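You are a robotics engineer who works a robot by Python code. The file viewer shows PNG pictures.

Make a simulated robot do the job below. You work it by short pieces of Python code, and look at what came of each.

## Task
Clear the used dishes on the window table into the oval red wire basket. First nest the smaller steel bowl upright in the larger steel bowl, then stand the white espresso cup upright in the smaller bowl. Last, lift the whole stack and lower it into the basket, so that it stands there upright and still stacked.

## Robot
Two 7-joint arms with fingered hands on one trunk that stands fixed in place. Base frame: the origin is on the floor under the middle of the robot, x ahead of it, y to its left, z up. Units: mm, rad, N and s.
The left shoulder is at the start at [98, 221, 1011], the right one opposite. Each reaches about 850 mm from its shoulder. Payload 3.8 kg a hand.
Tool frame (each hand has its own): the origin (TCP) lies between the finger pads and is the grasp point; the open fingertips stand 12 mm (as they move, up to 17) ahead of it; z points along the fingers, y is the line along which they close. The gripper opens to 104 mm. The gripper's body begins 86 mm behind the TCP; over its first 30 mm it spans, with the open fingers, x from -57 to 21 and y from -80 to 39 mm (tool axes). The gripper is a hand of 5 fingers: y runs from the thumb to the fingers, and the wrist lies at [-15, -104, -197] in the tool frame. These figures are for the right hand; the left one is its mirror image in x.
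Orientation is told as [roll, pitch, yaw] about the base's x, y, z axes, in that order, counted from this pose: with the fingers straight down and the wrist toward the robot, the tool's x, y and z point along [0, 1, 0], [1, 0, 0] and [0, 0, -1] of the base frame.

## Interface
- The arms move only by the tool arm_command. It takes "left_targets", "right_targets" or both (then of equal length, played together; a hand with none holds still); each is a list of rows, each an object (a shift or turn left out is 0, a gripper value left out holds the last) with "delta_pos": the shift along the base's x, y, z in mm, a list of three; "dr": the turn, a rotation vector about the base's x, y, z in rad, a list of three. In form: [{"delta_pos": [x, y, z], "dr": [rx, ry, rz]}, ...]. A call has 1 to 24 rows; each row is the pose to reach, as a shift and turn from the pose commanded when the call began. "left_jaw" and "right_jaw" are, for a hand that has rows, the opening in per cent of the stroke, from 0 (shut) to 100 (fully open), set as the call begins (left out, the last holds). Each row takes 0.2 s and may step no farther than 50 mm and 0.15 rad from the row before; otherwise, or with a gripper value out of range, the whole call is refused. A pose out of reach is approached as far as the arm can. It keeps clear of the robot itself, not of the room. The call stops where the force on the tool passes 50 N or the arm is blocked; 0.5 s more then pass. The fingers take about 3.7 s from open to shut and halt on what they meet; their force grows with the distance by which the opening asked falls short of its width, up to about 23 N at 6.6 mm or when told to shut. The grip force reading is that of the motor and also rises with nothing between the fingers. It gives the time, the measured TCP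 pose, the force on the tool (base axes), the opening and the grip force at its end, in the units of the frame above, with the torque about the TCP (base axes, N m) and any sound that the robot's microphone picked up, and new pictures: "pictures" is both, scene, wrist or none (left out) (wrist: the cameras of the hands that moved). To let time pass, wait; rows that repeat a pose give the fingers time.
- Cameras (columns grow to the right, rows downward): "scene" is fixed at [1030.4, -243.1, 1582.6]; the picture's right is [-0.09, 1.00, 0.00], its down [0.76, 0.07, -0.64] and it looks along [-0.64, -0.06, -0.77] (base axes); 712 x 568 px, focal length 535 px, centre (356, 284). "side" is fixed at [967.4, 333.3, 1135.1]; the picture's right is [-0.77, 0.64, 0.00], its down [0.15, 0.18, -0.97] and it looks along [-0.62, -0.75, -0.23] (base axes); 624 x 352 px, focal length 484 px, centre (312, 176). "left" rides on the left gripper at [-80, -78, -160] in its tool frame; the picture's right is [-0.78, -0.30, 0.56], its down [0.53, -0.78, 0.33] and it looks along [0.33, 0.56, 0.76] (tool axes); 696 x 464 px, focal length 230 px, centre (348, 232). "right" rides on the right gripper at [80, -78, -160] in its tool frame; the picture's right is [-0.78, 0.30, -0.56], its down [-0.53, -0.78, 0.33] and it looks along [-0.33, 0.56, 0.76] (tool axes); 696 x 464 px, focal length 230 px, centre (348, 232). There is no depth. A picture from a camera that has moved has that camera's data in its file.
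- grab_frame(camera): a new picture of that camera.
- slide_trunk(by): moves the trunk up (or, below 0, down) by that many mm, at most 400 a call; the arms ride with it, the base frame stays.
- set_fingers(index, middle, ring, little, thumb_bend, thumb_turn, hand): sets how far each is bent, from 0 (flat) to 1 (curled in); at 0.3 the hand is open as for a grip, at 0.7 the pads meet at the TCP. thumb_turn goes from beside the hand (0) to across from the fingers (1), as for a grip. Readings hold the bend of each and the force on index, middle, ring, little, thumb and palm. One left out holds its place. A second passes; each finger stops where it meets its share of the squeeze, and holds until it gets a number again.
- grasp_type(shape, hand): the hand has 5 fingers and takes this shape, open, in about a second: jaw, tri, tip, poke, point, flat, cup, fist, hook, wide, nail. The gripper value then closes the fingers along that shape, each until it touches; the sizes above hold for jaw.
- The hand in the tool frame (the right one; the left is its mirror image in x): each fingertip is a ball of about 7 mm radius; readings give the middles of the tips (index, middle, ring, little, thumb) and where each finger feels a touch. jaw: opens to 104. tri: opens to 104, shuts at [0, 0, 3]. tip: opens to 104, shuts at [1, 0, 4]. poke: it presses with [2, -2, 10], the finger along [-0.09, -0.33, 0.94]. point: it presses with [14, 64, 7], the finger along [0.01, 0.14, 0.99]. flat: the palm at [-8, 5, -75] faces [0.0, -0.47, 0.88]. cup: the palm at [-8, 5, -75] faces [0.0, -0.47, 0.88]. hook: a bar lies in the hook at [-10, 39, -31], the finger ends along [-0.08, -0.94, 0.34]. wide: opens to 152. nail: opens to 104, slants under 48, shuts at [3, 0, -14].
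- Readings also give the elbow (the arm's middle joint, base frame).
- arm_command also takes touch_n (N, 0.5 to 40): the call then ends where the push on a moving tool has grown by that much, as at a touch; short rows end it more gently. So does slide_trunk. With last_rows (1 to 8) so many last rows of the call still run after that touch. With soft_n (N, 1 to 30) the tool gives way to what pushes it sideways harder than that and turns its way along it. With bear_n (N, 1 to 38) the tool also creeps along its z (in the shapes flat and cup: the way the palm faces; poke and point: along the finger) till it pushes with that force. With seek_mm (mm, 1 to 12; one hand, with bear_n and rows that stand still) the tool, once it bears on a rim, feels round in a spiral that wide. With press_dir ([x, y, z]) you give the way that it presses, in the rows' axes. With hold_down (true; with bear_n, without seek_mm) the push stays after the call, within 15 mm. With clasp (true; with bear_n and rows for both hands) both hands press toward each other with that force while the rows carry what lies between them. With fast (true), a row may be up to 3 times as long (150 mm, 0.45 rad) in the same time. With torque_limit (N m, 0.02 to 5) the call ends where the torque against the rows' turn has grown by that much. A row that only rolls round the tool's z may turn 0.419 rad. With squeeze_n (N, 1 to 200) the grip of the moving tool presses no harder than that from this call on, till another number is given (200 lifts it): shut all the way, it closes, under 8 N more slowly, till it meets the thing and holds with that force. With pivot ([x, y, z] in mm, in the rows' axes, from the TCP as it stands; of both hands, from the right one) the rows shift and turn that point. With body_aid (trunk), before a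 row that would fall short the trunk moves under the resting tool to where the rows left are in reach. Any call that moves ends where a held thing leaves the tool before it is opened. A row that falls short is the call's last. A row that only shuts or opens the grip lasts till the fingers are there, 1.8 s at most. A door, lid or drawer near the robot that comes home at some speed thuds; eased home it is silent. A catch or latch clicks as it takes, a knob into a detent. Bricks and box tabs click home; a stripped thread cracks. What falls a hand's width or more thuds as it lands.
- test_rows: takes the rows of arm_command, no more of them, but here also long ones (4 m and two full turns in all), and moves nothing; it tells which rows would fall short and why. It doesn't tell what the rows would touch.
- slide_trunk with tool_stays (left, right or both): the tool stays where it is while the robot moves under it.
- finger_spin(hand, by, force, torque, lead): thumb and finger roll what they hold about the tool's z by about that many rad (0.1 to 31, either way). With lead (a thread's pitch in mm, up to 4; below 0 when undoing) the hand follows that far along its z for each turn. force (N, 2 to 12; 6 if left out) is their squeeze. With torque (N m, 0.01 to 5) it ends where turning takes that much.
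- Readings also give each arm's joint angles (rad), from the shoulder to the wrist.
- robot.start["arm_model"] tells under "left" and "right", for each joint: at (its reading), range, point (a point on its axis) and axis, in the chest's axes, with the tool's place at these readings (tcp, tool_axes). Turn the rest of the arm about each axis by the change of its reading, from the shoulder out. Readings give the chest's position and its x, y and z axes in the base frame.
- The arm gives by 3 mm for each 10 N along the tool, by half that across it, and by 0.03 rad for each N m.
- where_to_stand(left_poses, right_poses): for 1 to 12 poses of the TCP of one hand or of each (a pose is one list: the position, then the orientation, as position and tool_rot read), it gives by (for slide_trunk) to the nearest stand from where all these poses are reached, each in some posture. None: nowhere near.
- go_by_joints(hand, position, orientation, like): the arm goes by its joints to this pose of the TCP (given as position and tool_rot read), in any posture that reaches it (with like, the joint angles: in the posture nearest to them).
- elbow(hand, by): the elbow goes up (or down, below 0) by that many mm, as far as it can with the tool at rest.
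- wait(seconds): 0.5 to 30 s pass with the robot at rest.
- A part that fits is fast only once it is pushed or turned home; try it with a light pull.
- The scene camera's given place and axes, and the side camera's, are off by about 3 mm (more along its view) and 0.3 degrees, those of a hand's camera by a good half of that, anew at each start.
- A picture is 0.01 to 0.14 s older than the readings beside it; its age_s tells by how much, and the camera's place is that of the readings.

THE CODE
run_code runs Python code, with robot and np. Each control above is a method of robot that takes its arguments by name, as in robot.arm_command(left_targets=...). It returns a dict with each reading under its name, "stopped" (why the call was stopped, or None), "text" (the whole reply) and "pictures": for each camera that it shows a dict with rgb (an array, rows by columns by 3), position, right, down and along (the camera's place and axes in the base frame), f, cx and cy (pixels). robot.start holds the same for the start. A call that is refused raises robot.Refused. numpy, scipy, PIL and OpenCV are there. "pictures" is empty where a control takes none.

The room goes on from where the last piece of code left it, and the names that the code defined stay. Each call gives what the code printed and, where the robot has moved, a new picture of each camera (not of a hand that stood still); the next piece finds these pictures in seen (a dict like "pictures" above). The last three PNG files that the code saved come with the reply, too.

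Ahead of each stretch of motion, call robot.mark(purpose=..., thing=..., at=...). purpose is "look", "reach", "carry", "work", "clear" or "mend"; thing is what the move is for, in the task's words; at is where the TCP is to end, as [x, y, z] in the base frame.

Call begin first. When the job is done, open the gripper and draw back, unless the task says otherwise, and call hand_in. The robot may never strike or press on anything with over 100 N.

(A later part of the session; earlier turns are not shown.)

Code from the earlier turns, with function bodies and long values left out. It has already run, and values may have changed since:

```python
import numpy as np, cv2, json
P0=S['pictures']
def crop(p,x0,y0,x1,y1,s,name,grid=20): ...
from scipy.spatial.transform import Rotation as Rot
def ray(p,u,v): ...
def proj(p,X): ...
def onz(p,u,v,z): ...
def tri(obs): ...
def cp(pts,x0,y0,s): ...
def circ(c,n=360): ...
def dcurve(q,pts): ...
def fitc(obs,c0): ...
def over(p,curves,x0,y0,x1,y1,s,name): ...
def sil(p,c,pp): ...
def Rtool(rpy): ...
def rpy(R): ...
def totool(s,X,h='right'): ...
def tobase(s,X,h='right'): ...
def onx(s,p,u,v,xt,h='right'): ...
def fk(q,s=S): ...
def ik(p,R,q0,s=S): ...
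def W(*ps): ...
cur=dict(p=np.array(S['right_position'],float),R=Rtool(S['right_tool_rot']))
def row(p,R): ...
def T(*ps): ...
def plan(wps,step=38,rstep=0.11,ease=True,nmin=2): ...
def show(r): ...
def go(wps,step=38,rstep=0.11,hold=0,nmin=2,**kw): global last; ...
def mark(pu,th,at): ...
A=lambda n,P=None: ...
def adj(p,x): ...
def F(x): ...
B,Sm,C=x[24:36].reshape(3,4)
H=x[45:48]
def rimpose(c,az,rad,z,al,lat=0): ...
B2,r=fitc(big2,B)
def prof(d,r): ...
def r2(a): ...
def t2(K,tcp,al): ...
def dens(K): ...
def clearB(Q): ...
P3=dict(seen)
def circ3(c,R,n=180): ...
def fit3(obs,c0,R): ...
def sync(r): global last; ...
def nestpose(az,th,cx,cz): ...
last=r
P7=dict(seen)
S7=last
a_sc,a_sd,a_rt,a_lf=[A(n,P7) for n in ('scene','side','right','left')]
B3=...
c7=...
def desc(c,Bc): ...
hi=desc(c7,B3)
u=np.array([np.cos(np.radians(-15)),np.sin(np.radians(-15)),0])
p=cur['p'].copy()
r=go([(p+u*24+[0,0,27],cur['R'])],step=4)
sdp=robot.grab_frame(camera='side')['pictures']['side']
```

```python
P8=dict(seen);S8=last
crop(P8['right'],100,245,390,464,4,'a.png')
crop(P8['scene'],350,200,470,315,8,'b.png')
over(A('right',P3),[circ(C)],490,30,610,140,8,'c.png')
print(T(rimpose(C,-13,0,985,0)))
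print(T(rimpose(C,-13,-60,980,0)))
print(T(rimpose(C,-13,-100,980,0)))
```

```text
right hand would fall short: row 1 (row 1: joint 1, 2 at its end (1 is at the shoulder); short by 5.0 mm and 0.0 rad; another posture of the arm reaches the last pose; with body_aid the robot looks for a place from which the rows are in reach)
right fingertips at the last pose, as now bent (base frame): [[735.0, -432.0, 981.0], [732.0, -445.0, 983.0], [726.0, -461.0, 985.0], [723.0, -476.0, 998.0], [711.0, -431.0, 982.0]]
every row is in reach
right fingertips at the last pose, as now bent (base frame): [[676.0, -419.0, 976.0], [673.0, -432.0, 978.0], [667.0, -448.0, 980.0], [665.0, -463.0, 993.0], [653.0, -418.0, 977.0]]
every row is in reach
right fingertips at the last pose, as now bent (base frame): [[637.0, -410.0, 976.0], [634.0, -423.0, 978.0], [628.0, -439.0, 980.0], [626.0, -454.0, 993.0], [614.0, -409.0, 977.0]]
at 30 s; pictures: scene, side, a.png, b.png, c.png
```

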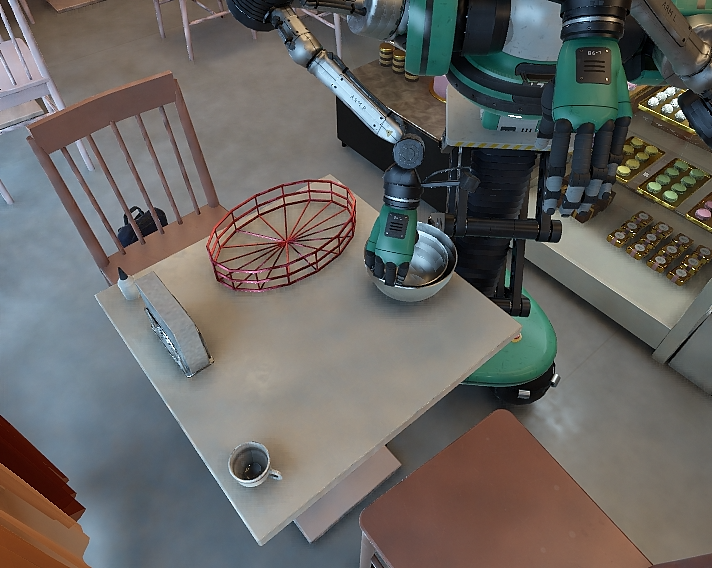

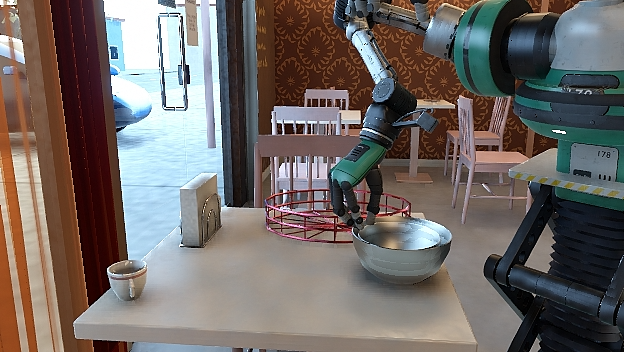

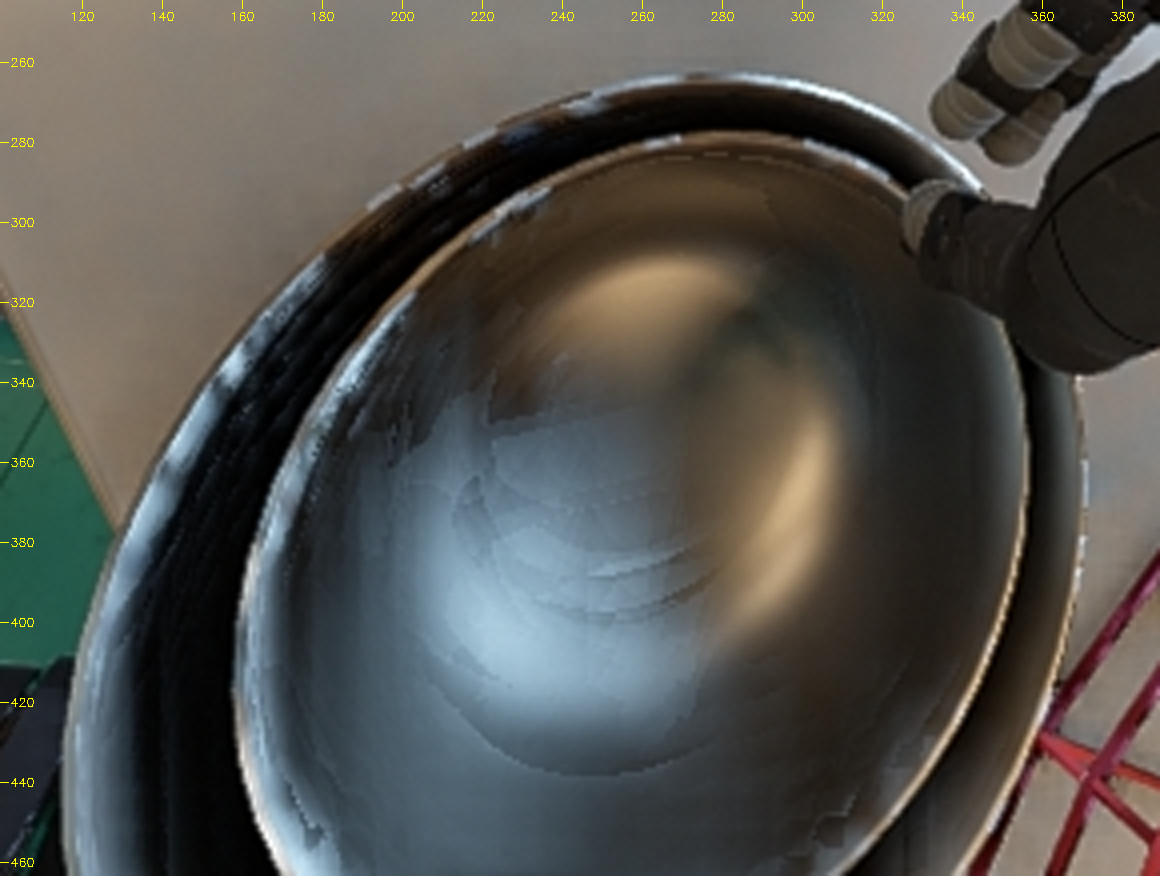

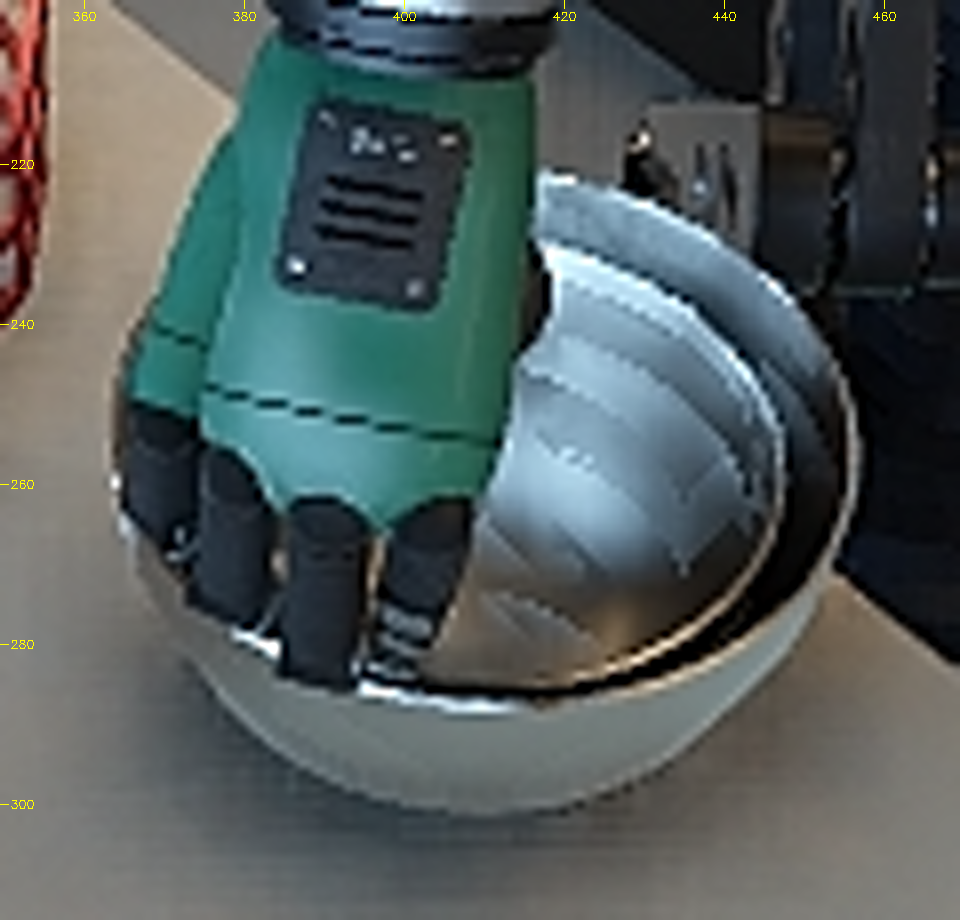

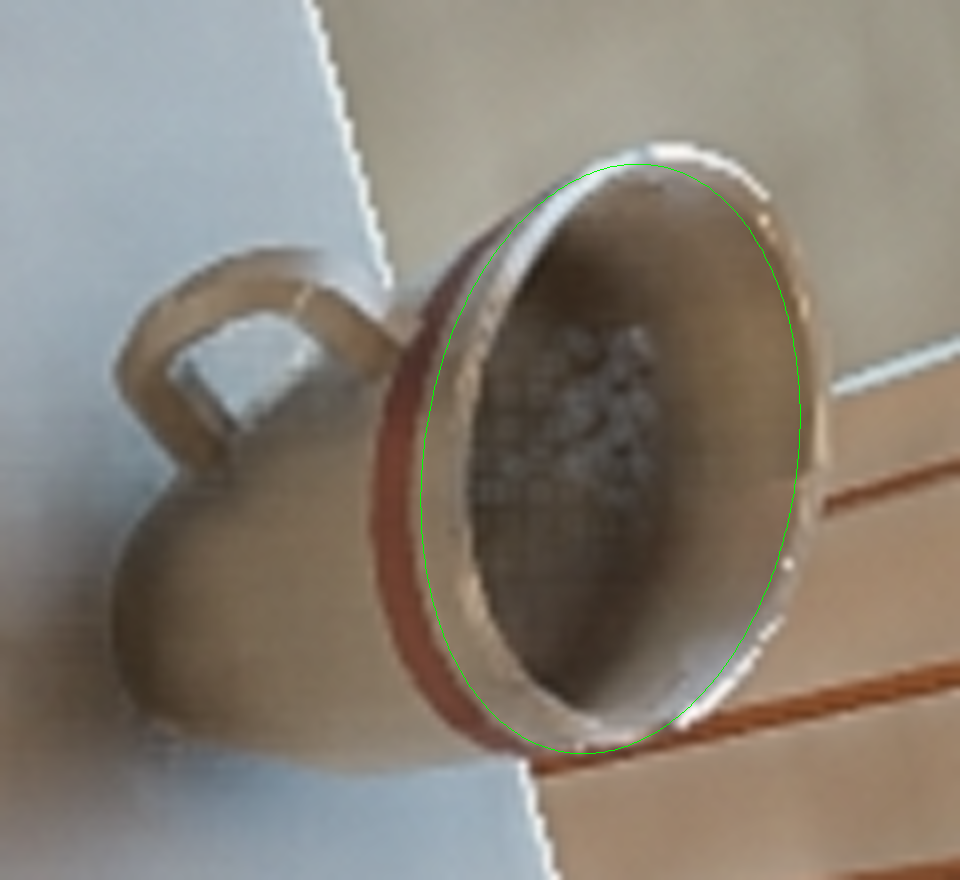

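```python
a_sc,a_sd,a_rt=[A(n,P8) for n in ('scene','side','right')]
c8,r=fit3([(a_rt,cp([(275,870),(233,690),(265,500),(350,345),(490,210),(730,130),(860,160),(1029,450),(1005,610),(940,755),(850,868)],100,245,4)),
 (a_sc,cp([(560,247),(690,302),(770,400),(787,470),(750,585),(660,655),(570,683)],350,200,8)),
 (a_sd,cp([(263,522),(320,463),(520,432),(700,450),(810,500),(843,555),(810,598),(310,567)],320,160,7))],[315,-210,825,0,0],75);print(c8,r);desc(c8,B3)
mark('reach','white espresso cup',rimpose(C,-13,0,787,0)[0])
r=go([(cur['p']+[45,-22,55],[0,.11,-.18]),rimpose(C,-13,-30,985,0)],right_jaw=86)
if r and not r['stopped']:
    r=robot.slide_trunk(by=-130);show(r);sync(r)
```

```text
[ 313.383 -209.923  824.511    0.002    0.007] [ 0.9 -0.2  0.2 -0.  -0.1  0.1 -0.1  0.5  0.1  0.2  0.1 -0.5  0.  -0.1  0.   0.5  0.4  0.2  0.8 -0.4 -0.5 -0.  -1.  -1.4 -0.  -0.3]
tilt 0.4 high az 167.0 offset [ 3.162 -2.447 -4.801] high pt [ 241.984 -193.344  825.06 ] R 69.68427089497474
12 rows
t: 33.4
right_position: [702.8, -426.8, 984.3]
right_tool_rot: [0.005, -0.002, -0.223]
right_contact_force: [-0.5, 0.0, 0.4]
right_torque: [0.02, -0.03, -0.03]
right_gripper_width: 89.3
right_finger_force: 0.1
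right_shape: jaw
right_bend: [0.35, 0.35, 0.36, 0.38, 0.36, 0.98]
right_finger forces: [0.0, 0.0, 0.0, 0.0, 0.0, 0.1]
right_fingertips: [[5.0, 52.1, 4.4], [-10.7, 51.6, 3.4], [-26.7, 51.9, 0.2], [-43.4, 50.2, -14.4], [0.0, -52.2, 2.9]]
right_joint angles: [-1.058, 2.421, 0.801, 0.899, 1.918, -0.754, 0.339]
right_elbow: [268.8, -399.3, 1231.2]
right joints allow a turn about the tool's z of: [0.698, -0.349]
trunk travel left (down, up): [-237.0, 219.0]
chest position: [6.6, -0.1, 1164.5]
t: 35.7
right_position: [700.7, -426.6, 857.2]
right_tool_rot: [0.008, -0.006, -0.224]
right_contact_force: [-1.2, -0.1, 0.2]
right_torque: [-0.02, -0.04, -0.03]
right_gripper_width: 89.3
right_finger_force: 0.0
right_shape: jaw
right_bend: [0.35, 0.35, 0.36, 0.38, 0.36, 0.98]
right_finger forces: [0.0, 0.1, 0.0, 0.1, 0.0, 0.1]
right_fingertips: [[5.0, 52.1, 4.4], [-10.7, 51.6, 3.4], [-26.7, 51.9, 0.2], [-43.4, 50.2, -14.4], [0.0, -52.2, 2.9]]
right_joint angles: [-0.654, 2.227, 0.735, 1.258, 1.705, -0.787, 0.531]
right_elbow: [268.0, -443.3, 1102.2]
trunk travel left (down, up): [-107.0, 349.0]
chest position: [60.4, 0.6, 1023.8]
at 36 s; pictures: scene, right, left, side
```

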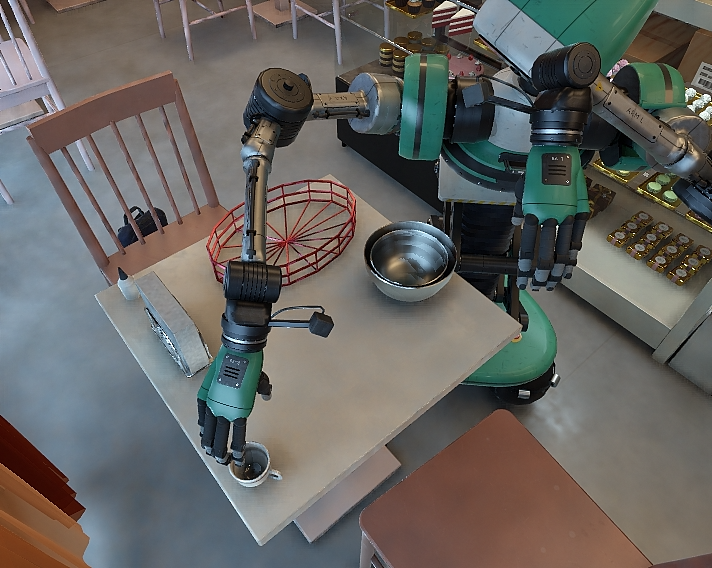

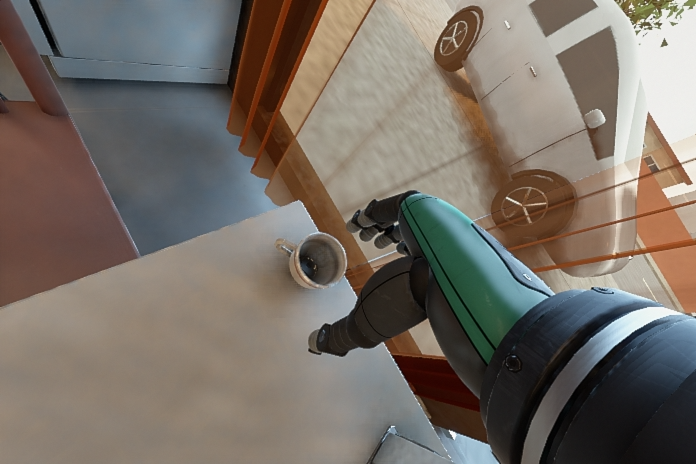

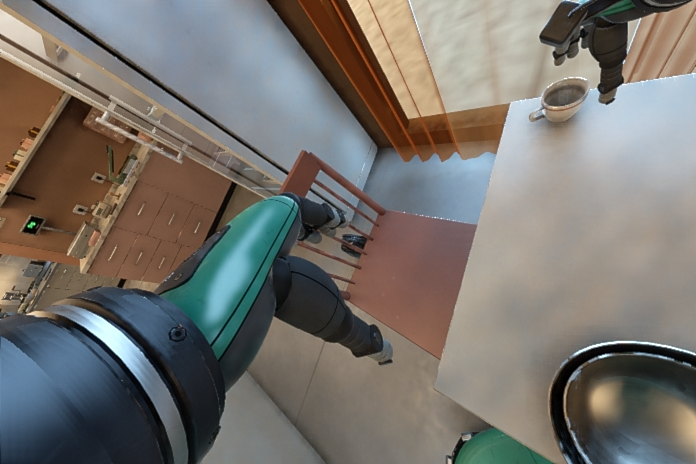

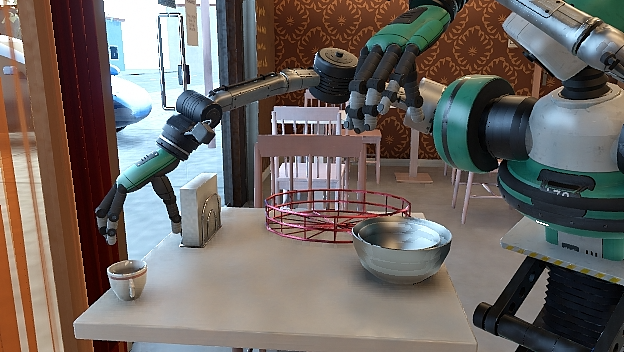

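```python
P9=dict(seen);S9=last
a_rt=A('right',P9)
nrm=np.array([1,-1,0])/2**.5
for p,uv in [(a_rt,(283,178)),(a_rt,(297,199)),(A('left',P9),(480,141)),(A('left',P9),(400,146)),(A('scene',P9),(89,538)),(A('scene',P9),(85,512))]:
    X=onz(p,*uv,0);print(X,(X-[827,-406,0])@nrm)
over(a_rt,[circ(C)],260,200,380,310,8,'a.png')
```

```text
[1420.42  -494.275    0.   ] 482.03129201785964
[1334.304 -594.447    0.   ] 491.9704939029943
[1335.706 -564.827    0.   ] 472.0174829854495
[1697.07  -213.918    0.   ] 479.4097718661511
[  682.069 -1023.537     0.   ] 334.1824299302802
[  616.34  -1063.584     0.   ] 316.02292900824926
at 36 s; pictures: a.png
```

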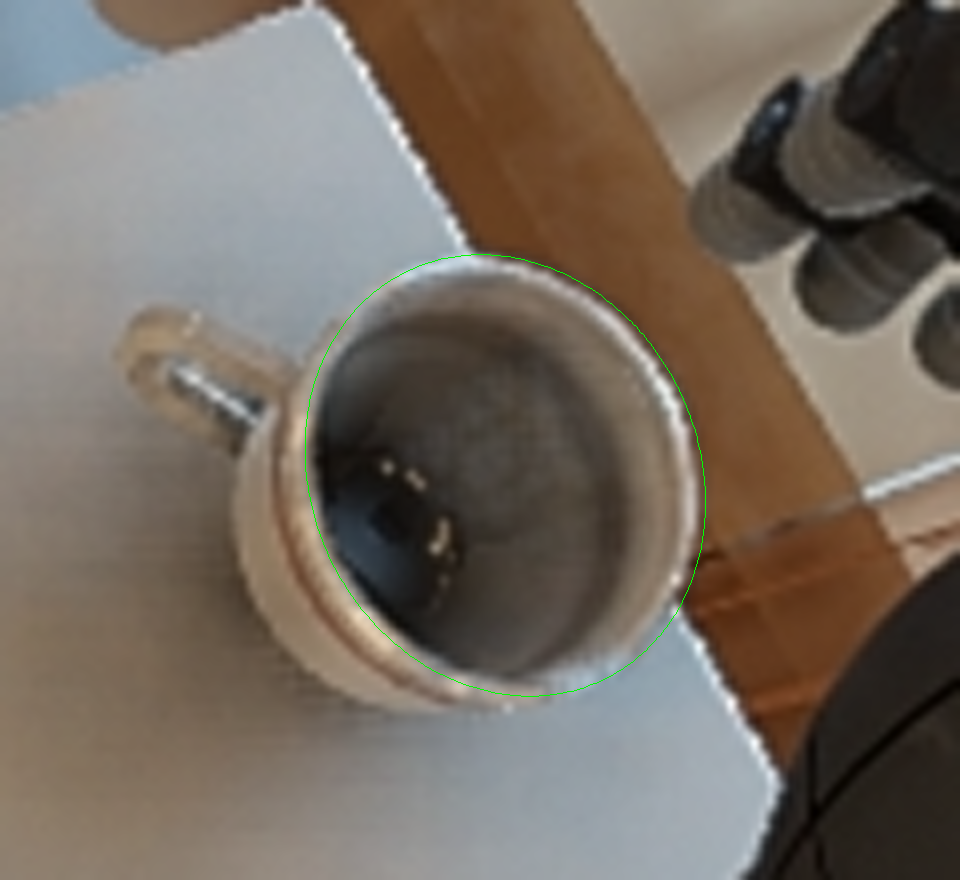

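```python
C2=np.array([730.5,-433.3,801.5,31])
g=rimpose(C2,-13,0,786,0,2)
mark('reach','white espresso cup',g[0])
r=go([rimpose(C2,-13,-2,822,0,2),g],step=18)
if r and not r['stopped'] and np.linalg.norm(np.array(r['right_position'])-g[0])<4:
    r=go([g],nmin=1,right_jaw=0,squeeze_n=10)
sdp=robot.grab_frame(camera='side')['pictures']['side'];crop(sdp,70,200,200,320,8,'a.png')
```

```text
6 rows
t: 37.4
right_position: [732.4, -431.8, 782.5]
right_tool_rot: [-0.004, 0.002, -0.225]
right_contact_force: [0.5, 0.2, -0.2]
right_torque: [-0.02, -0.02, 0.05]
right_gripper_width: 89.3
right_finger_force: 0.1
right_shape: jaw
right_bend: [0.35, 0.35, 0.36, 0.38, 0.36, 0.98]
right_finger forces: [0.0, 0.1, 0.0, 0.0, 0.0, 0.0]
right_fingertips: [[5.0, 52.1, 4.4], [-10.7, 51.6, 3.4], [-26.7, 51.9, 0.2], [-43.4, 50.2, -14.4], [0.0, -52.2, 2.9]]
right_joint angles: [-0.897, 2.34, 0.771, 1.045, 1.785, -0.656, 0.463]
right_elbow: [309.2, -414.6, 1069.6]
right joints allow a turn about the tool's z of: [0.873, -0.698]
trunk travel left (down, up): [-107.0, 349.0]
chest position: [61.1, 0.6, 1023.9]
2 rows
t: 39.8
right_position: [732.5, -431.7, 782.1]
right_tool_rot: [-0.004, 0.002, -0.225]
right_contact_force: [0.6, -0.3, 0.1]
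right_mean force: [-0.11, 0.07, -0.06]
right_torque: [0.03, 0.01, -0.03]
right_gripper_width: 49.1
right_finger_force: 9.9
right_shape: jaw
right_bend: [0.51, 0.51, 0.56, 0.46, 0.51, 1.0]
right_finger forces: [5.1, 3.2, 0.0, 0.0, 8.5, 0.1]
right_fingertips: [[5.1, 32.2, 4.1], [-10.2, 32.3, 3.7], [-27.2, 26.7, -0.2], [-42.5, 41.4, -12.3], [-0.1, -32.7, 2.2]]
right_touch: [[6.6, 27.6, 2.9], [-7.5, 26.8, 3.6], -, -, [0.5, -27.1, 2.6]]
right_joint angles: [-0.897, 2.34, 0.771, 1.045, 1.785, -0.656, 0.463]
right_elbow: [309.2, -414.6, 1069.6]
right joints allow a turn about the tool's z of: [0.873, -0.698]
trunk travel left (down, up): [-107.0, 349.0]
chest position: [61.2, 0.5, 1023.9]
at 40 s; pictures: scene, right, side, a.png
```

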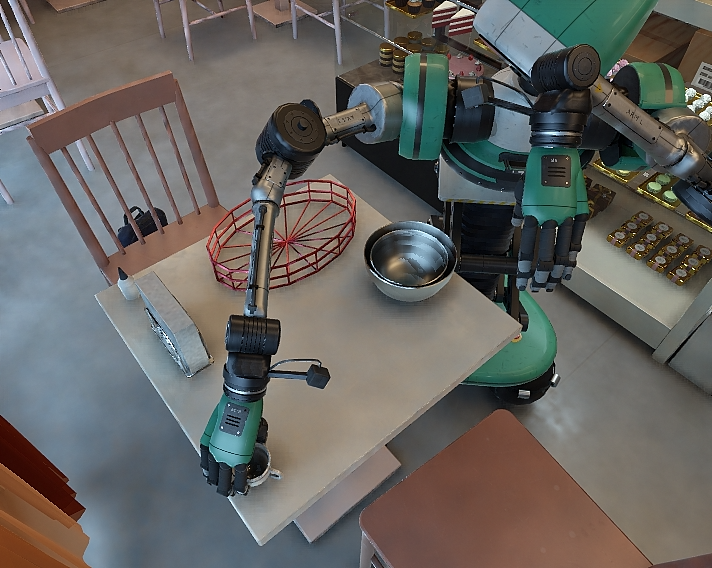

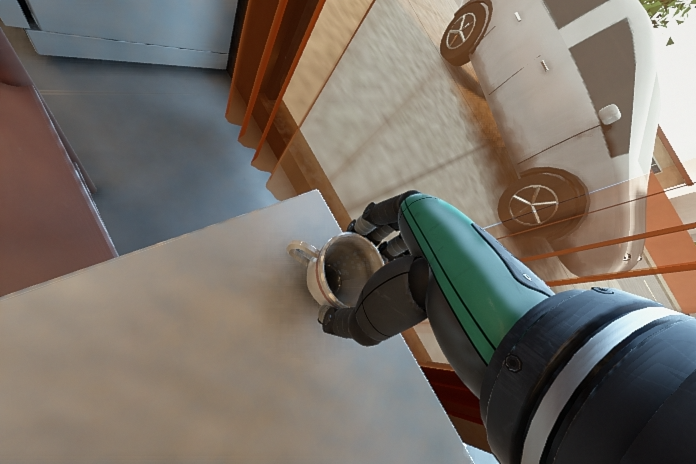

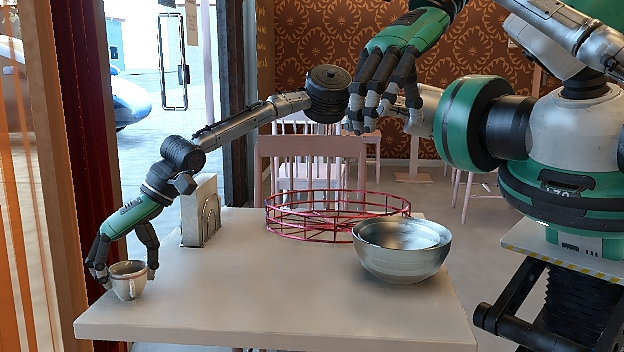

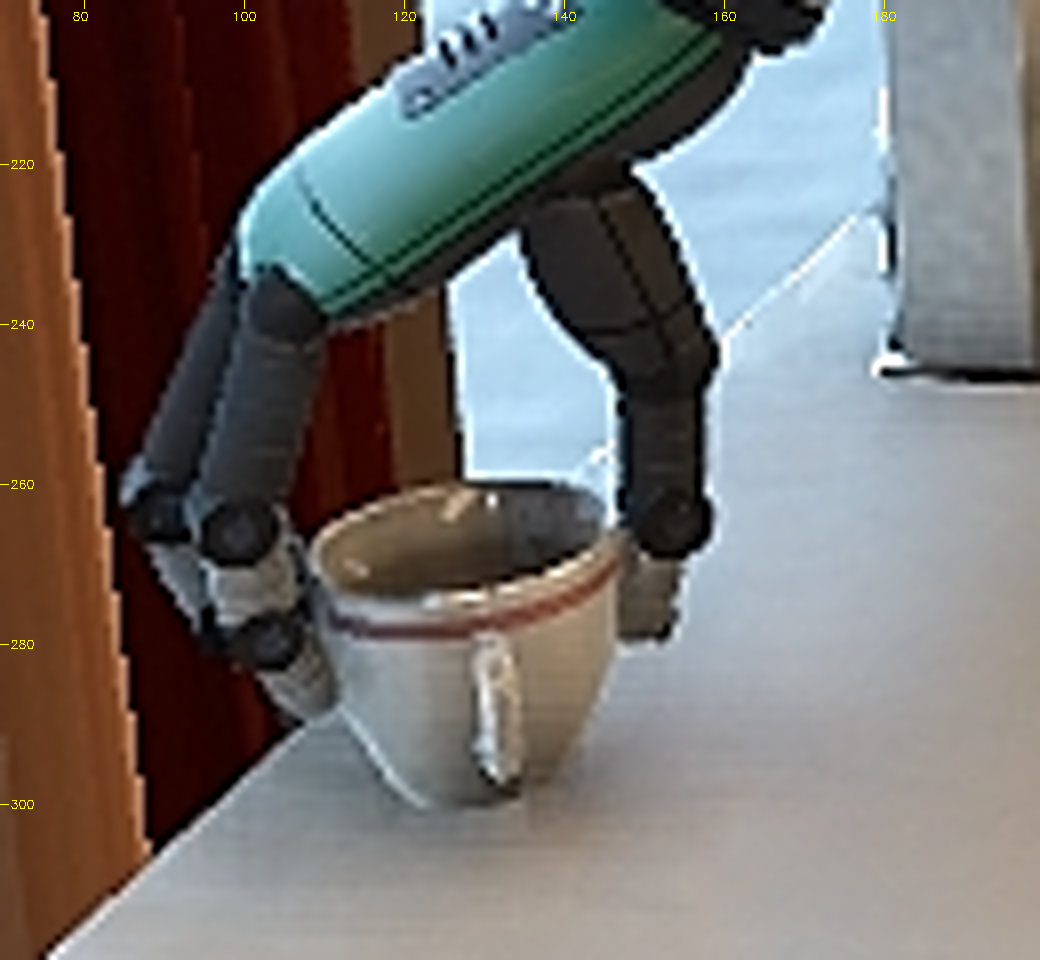

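```python
P10=dict(seen);S10=last;sync(last)
D=np.array([312,-214.])
up=(cur['p']+[0,0,90],cur['R'])
for yaw in (70,80,90,100,110):
    print(yaw,W(rimpose(D,yaw,0,885,0),rimpose(D,yaw,0,786,0)),T(up,rimpose(D,yaw,0,885,0),rimpose(D,yaw,0,786,0)).split('\n')[0])
for a in (-15,-30,-45):
  for al in (30,38):
    print('stack',a,al,W(rimpose(B3,a,78,786,al),rimpose(B3,a,78,875,al)),W(rimpose(H,a,65,875,al),rimpose(H,a,65,792,al)))
```

```text
70 by: 100.0 right hand would fall short: row 2, 3 (row 2: joint 4 at its end (1 is at the shoulder); short by 37.0 mm and 0.105 rad; the last pose is in reach with the trunk moved by 100.0 mm; with body_aid the robot looks for a place from which the rows are in reach)
80 by: 100.0 right hand would fall short: row 2, 3 (row 2: joint 4 at its end (1 is at the shoulder); short by 12.0 mm and 0.035 rad; the last pose is in reach with the trunk moved by 50.0 mm; with body_aid the robot looks for a place from which the rows are in reach)
90 by: 0.0 right hand would fall short: row 3 (row 3: joint 4 at its end (1 is at the shoulder); short by 49.0 mm and 0.0 rad; the last pose is in reach with the trunk moved by 50.0 mm; with body_aid the robot looks for a place from which the rows are in reach)
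100 by: 0.0 every row is in reach
110 by: 0.0 every row is in reach
stack -15 30 by: 0.0 by: 0.0
stack -15 38 by: 0.0 by: 0.0
stack -30 30 by: 0.0 by: 0.0
stack -30 38 by: 0.0 by: 0.0
stack -45 30 by: 0.0 by: 0.0
stack -45 38 by: 0.0 by: 0.0
at 40 s; pictures: scene, side
```

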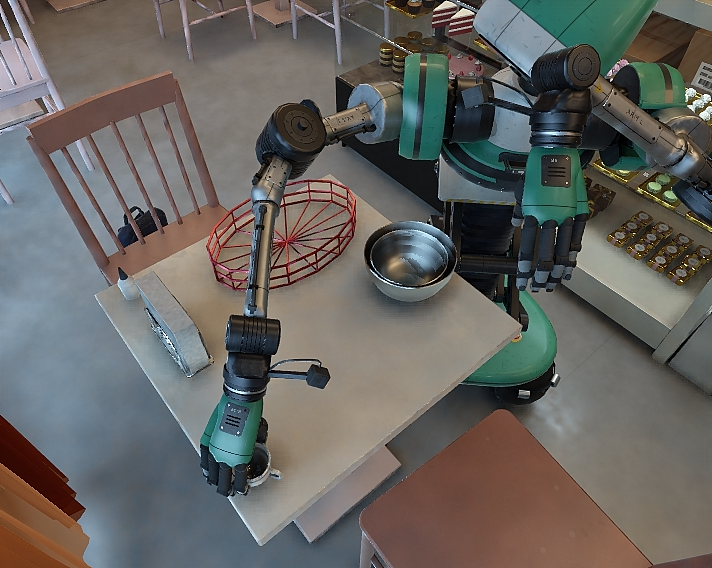

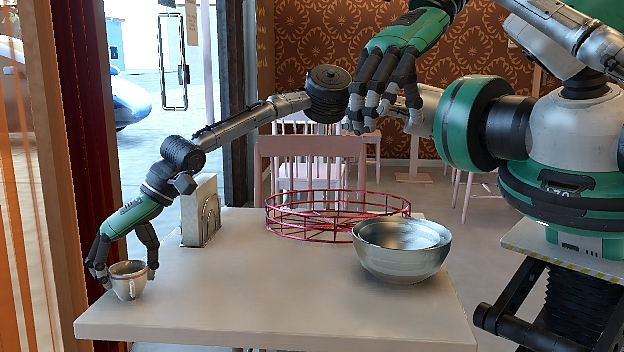

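```python
mark('carry','white espresso cup',rimpose(D,102,0,788,0)[0])
p=cur['p'].copy()
r=go([(p+[0,0,22],cur['R'])],step=10)
if r and not r['stopped'] and r['right_gripper_width']>46 and r['right_finger forces'][4]>6:
    r=go([(p+[-50,20,75],[0,0,0.02]),([420,-275,890],[0,0,np.radians(80)]),rimpose(D,102,0,880,0)],step=32,rstep=0.105)
```

```text
4 rows
t: 41.0
right_position: [730.5, -431.5, 806.5]
right_tool_rot: [-0.003, 0.002, -0.227]
right_contact_force: [-0.4, 0.0, -0.5]
right_torque: [0.0, 0.01, -0.01]
right_gripper_width: 48.7
right_finger_force: 10.2
right_shape: jaw
right_bend: [0.51, 0.51, 0.56, 0.49, 0.51, 1.0]
right_finger forces: [5.2, 3.1, 0.0, 0.0, 8.7, 0.1]
right_fingertips: [[5.1, 32.2, 4.1], [-10.2, 32.3, 3.7], [-26.9, 25.2, -0.1], [-41.7, 36.4, -12.1], [-0.1, -32.7, 2.2]]
right_touch: [[5.9, 26.7, 3.7], [-8.2, 26.9, 3.1], -, -, [-0.1, -27.5, 1.8]]
right_joint angles: [-0.855, 2.335, 0.78, 1.052, 1.791, -0.702, 0.449]
right_elbow: [305.4, -419.4, 1077.1]
right joints allow a turn about the tool's z of: [0.873, -0.698]
trunk travel left (down, up): [-107.0, 349.0]
chest position: [61.3, 0.6, 1023.9]
21 rows
t: 45.6
right_position: [310.0, -212.8, 880.0]
right_tool_rot: [-0.002, 0.0, 1.778]
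right_contact_force: [-0.2, -1.1, -1.1]
right_torque: [-0.02, 0.0, -0.01]
right_gripper_width: 48.7
right_finger_force: 9.6
right_shape: jaw
right_bend: [0.51, 0.51, 0.56, 0.5, 0.52, 1.0]
right_finger forces: [5.5, 3.2, 0.0, 0.0, 8.9, 0.0]
right_fingertips: [[5.1, 32.2, 4.1], [-10.2, 32.3, 3.7], [-26.9, 25.2, -0.1], [-41.9, 35.1, -11.7], [-0.1, -32.7, 2.2]]
right_touch: [[6.3, 26.4, 2.4], [-8.1, 27.4, 3.6], -, -, [0.6, -27.1, 1.6]]
right_joint angles: [-0.309, 1.428, 0.913, 2.433, 2.243, -1.468, -0.948]
right_elbow: [103.6, -512.0, 988.0]
right joints allow a turn about the tool's z of: [0.175, -2.618]
trunk travel left (down, up): [-107.0, 349.0]
chest position: [61.1, 0.5, 1023.9]
at 46 s; pictures: scene, right, side
```

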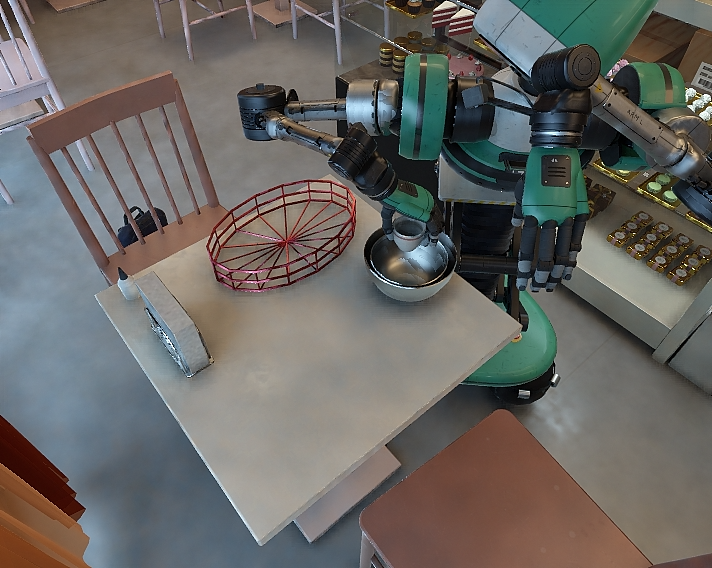

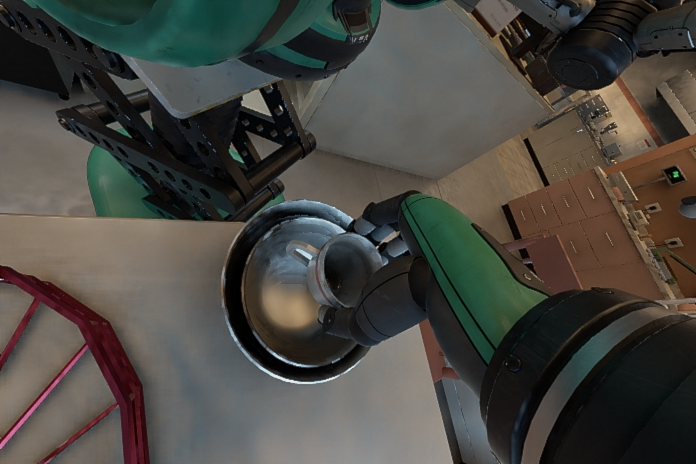

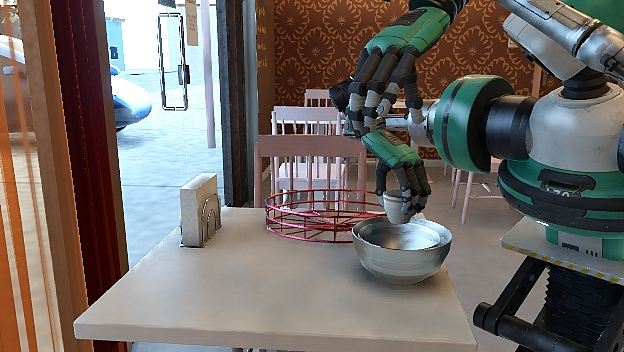

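```python
P11=dict(seen);S11=last;sync(last)
R=cur['R'].copy()
r=go([([311.5,-212,803],R)],step=16)
if r and not r['stopped']:
    r=go([([311.5,-212,784],R)],step=2,touch_n=2.5)
```

```text
6 rows
t: 47.3
right_position: [312.9, -211.9, 804.7]
right_tool_rot: [-0.001, 0.001, 1.773]
right_contact_force: [0.3, 0.9, -0.4]
right_torque: [0.0, 0.0, -0.04]
right_gripper_width: 48.7
right_finger_force: 10.5
right_shape: jaw
right_bend: [0.51, 0.51, 0.56, 0.5, 0.52, 1.0]
right_finger forces: [5.4, 3.9, 0.1, 0.0, 9.1, 0.0]
right_fingertips: [[5.1, 32.2, 4.1], [-10.2, 32.3, 3.7], [-26.9, 25.2, -0.1], [-41.9, 35.1, -11.7], [-0.1, -32.7, 2.2]]
right_touch: [[5.7, 26.3, 3.0], [-8.0, 28.3, 3.3], -, -, [-0.4, -27.4, 1.6]]
right_joint angles: [-0.501, 1.386, 0.822, 2.457, 2.046, -1.335, -1.066]
right_elbow: [91.2, -509.7, 974.6]
right joints allow a turn about the tool's z of: [0.175, -2.618]
trunk travel left (down, up): [-107.0, 349.0]
chest position: [60.7, -0.5, 1022.4]
11 rows
t: 49.9
right_position: [312.6, -213.2, 791.4]
right_tool_rot: [-0.001, 0.001, 1.773]
right_contact_force: [0.2, 0.4, -2.0]
right_torque: [-0.01, -0.04, 0.0]
right_gripper_width: 48.6
right_finger_force: 10.6
right_shape: jaw
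right_bend: [0.51, 0.51, 0.56, 0.5, 0.52, 1.0]
right_finger forces: [5.5, 4.8, 0.1, 0.0, 9.4, 0.2]
right_fingertips: [[5.0, 31.8, 4.4], [-10.2, 32.3, 3.7], [-26.9, 25.2, -0.1], [-41.5, 35.1, -12.6], [-0.1, -32.7, 2.2]]
right_touch: [[5.4, 27.3, 3.2], [-7.6, 27.4, 2.7], -, -, [-0.7, -26.7, 2.0]]
right_joint angles: [-0.518, 1.379, 0.789, 2.454, 2.011, -1.311, -1.091]
right_elbow: [87.3, -510.7, 972.4]
right joints allow a turn about the tool's z of: [0.175, -2.618]
trunk travel left (down, up): [-107.0, 349.0]
chest position: [60.7, -0.4, 1022.4]
stopped in row 10 (right hand): the force on the tool changed by as much as was asked; the commanded pose now lies on the row's line, as far along as the tool got
at 50 s; pictures: scene, right, side
```

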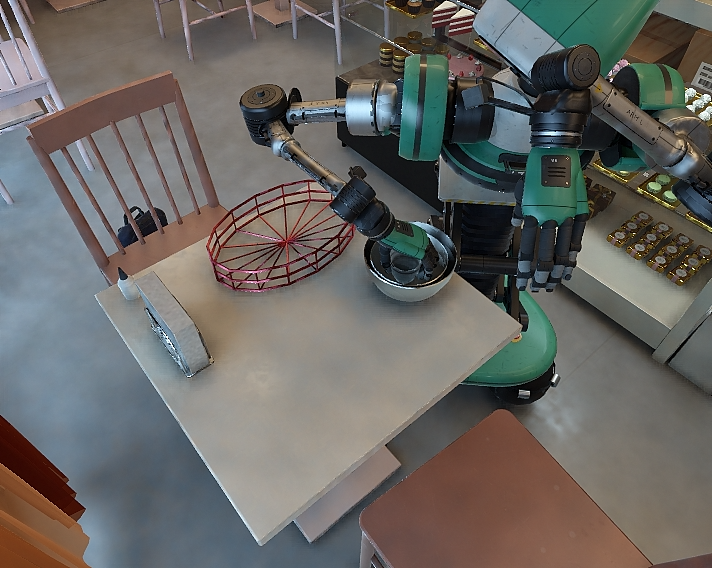

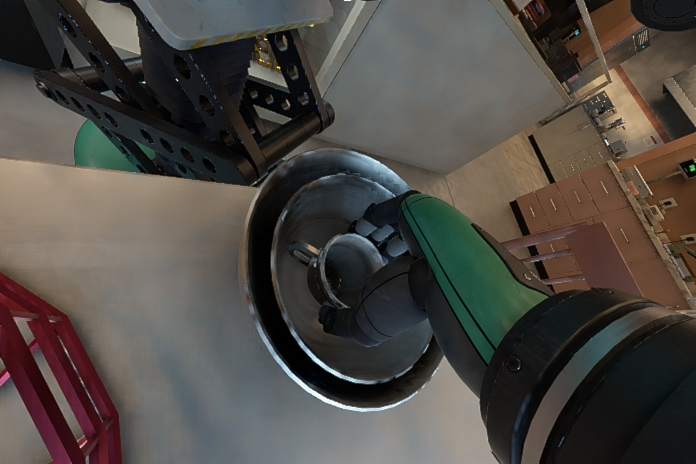

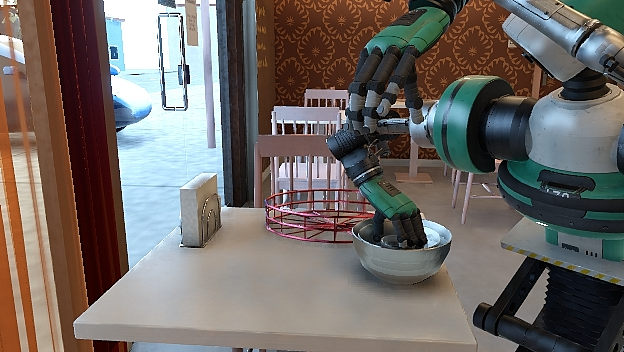

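```python
P12=dict(seen);S12=last
p=cur['p'].copy();R=cur['R'].copy()
mark('clear','white espresso cup',p+[0,0,72])
r=go([(p,R)],nmin=1,right_jaw=68)
if r and r['right_gripper_width']>66:
    r=go([(p+[0,0,72],R)],step=18)
crop(robot.grab_frame(camera='scene')['pictures']['scene'],350,190,470,315,8,'a.png')
```

```text
2 rows
t: 51.6
right_position: [312.8, -213.3, 791.0]
right_tool_rot: [-0.001, 0.001, 1.773]
right_contact_force: [-0.2, 0.0, 0.1]
right_mean force: [-0.24, 0.17, -0.09]
right_torque: [0.01, 0.01, 0.0]
right_gripper_width: 71.2
right_finger_force: 0.1
right_shape: jaw
right_bend: [0.43, 0.43, 0.43, 0.43, 0.42, 0.99]
right_finger forces: [0.0, 0.1, 0.1, 0.0, 0.0, 0.0]
right_fingertips: [[6.0, 41.9, 3.8], [-11.1, 43.0, 3.8], [-27.0, 43.1, -0.4], [-41.8, 44.2, -12.7], [-1.2, -43.9, 3.1]]
right_joint angles: [-0.518, 1.381, 0.787, 2.452, 2.011, -1.311, -1.093]
right_elbow: [87.3, -510.7, 972.4]
right joints allow a turn about the tool's z of: [0.175, -2.618]
trunk travel left (down, up): [-107.0, 349.0]
chest position: [60.7, -0.4, 1022.4]
6 rows
t: 53.3
right_position: [313.0, -212.6, 861.8]
right_tool_rot: [-0.001, 0.001, 1.773]
right_contact_force: [0.1, 1.3, 0.2]
right_torque: [-0.02, 0.01, 0.0]
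right_gripper_width: 71.2
right_finger_force: 0.0
right_shape: jaw
right_bend: [0.43, 0.43, 0.43, 0.43, 0.42, 0.99]
right_finger forces: [0.0, 0.0, 0.0, 0.1, 0.0, 0.0]
right_fingertips: [[6.0, 41.9, 3.8], [-11.1, 43.0, 3.8], [-27.0, 43.1, -0.4], [-41.8, 44.2, -12.7], [-1.2, -43.9, 3.1]]
right_joint angles: [-0.367, 1.419, 0.908, 2.44, 2.199, -1.436, -0.976]
right_elbow: [99.4, -514.1, 982.7]
right joints allow a turn about the tool's z of: [0.175, -2.618]
trunk travel left (down, up): [-107.0, 349.0]
chest position: [60.7, -0.5, 1022.4]
at 53 s; pictures: scene, right, side, a.png
```

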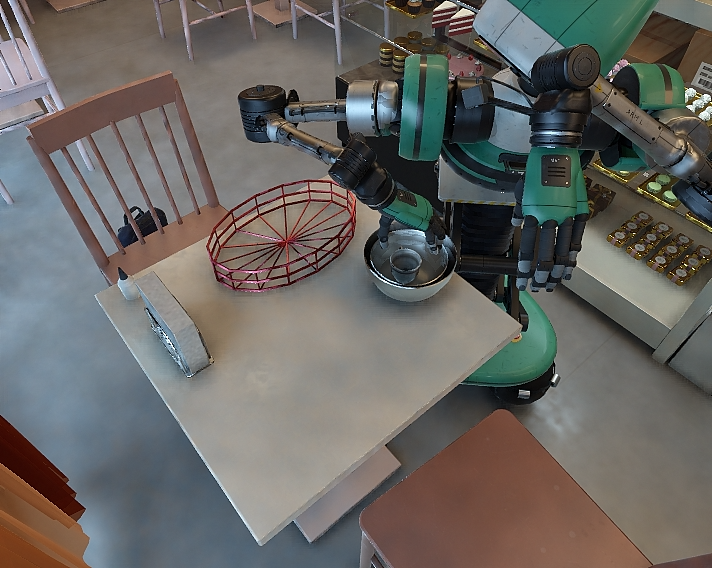

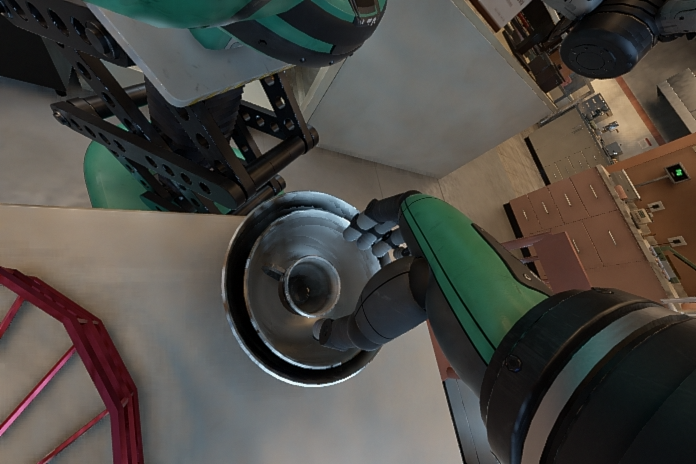

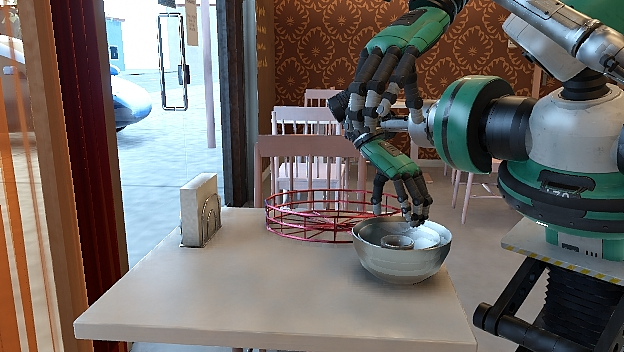

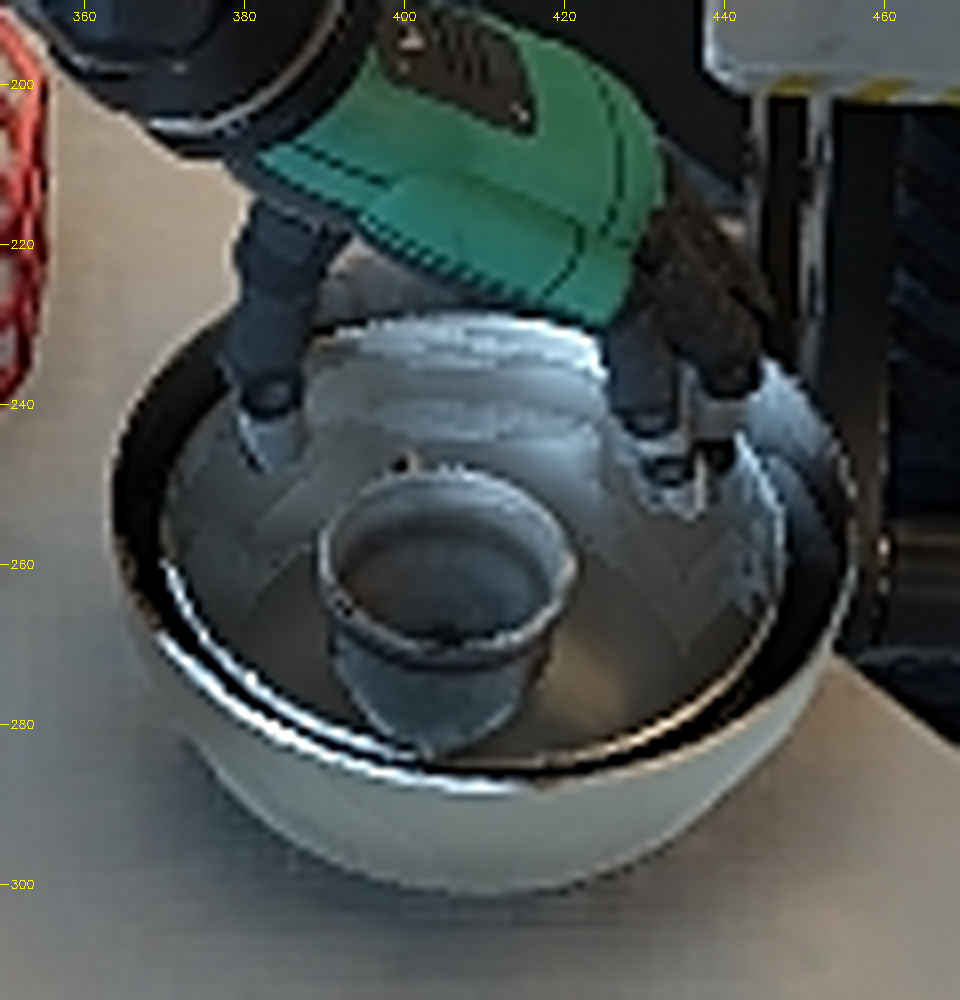

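```python
P13=dict(seen);S13=last;sync(last)
azs=-35
gs=rimpose(B3,azs,79,790,37,0)
wp=[([385,-245,885],[0,np.radians(16),np.radians(52)]),rimpose(B3,azs,92,868,37)]
rows,_,_=plan(wp,38,0.13);print(len(rows),robot.test_rows(right_targets=rows)['text'])
print(T(*wp,gs,rimpose(B3,azs,79,882,37),rimpose(H,-38,70,882,37),rimpose(H,-38,70,795,37),rimpose(H,-38,80,900,37)))
def ell(z,a=168,b=110,ang=-45):
    t=np.linspace(0,2*np.pi,17);return np.c_[np.c_[a*np.cos(t),b*np.sin(t)]@r2(ang).T+H[:2],np.full(17,z)]
over(A('scene',P13),[ell(750),ell(811),circ(B3),circ3(c8,75),circ([313.5,-213.5,810,31])],195,165,470,315,4,'a.png')
over(A('side',P0),[ell(750),ell(811)],250,170,430,260,6,'b.png')
over(A('right',P13),[circ(B3),circ3(c8,75),circ([313.5,-213.5,810,31])],205,180,415,400,5,'c.png')
```

```text
21 every row is in reach
right fingertips at the last pose, as now bent (base frame): [[415.0, -274.0, 840.0], [406.0, -288.0, 839.0], [399.0, -303.0, 842.0], [397.0, -320.0, 852.0], [355.0, -240.0, 892.0]]
every row is in reach
right fingertips at the last pose, as now bent (base frame): [[318.0, -537.0, 872.0], [309.0, -550.0, 871.0], [301.0, -565.0, 874.0], [298.0, -582.0, 884.0], [260.0, -500.0, 924.0]]
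at 53 s; pictures: scene, side, a.png, b.png, c.png
```

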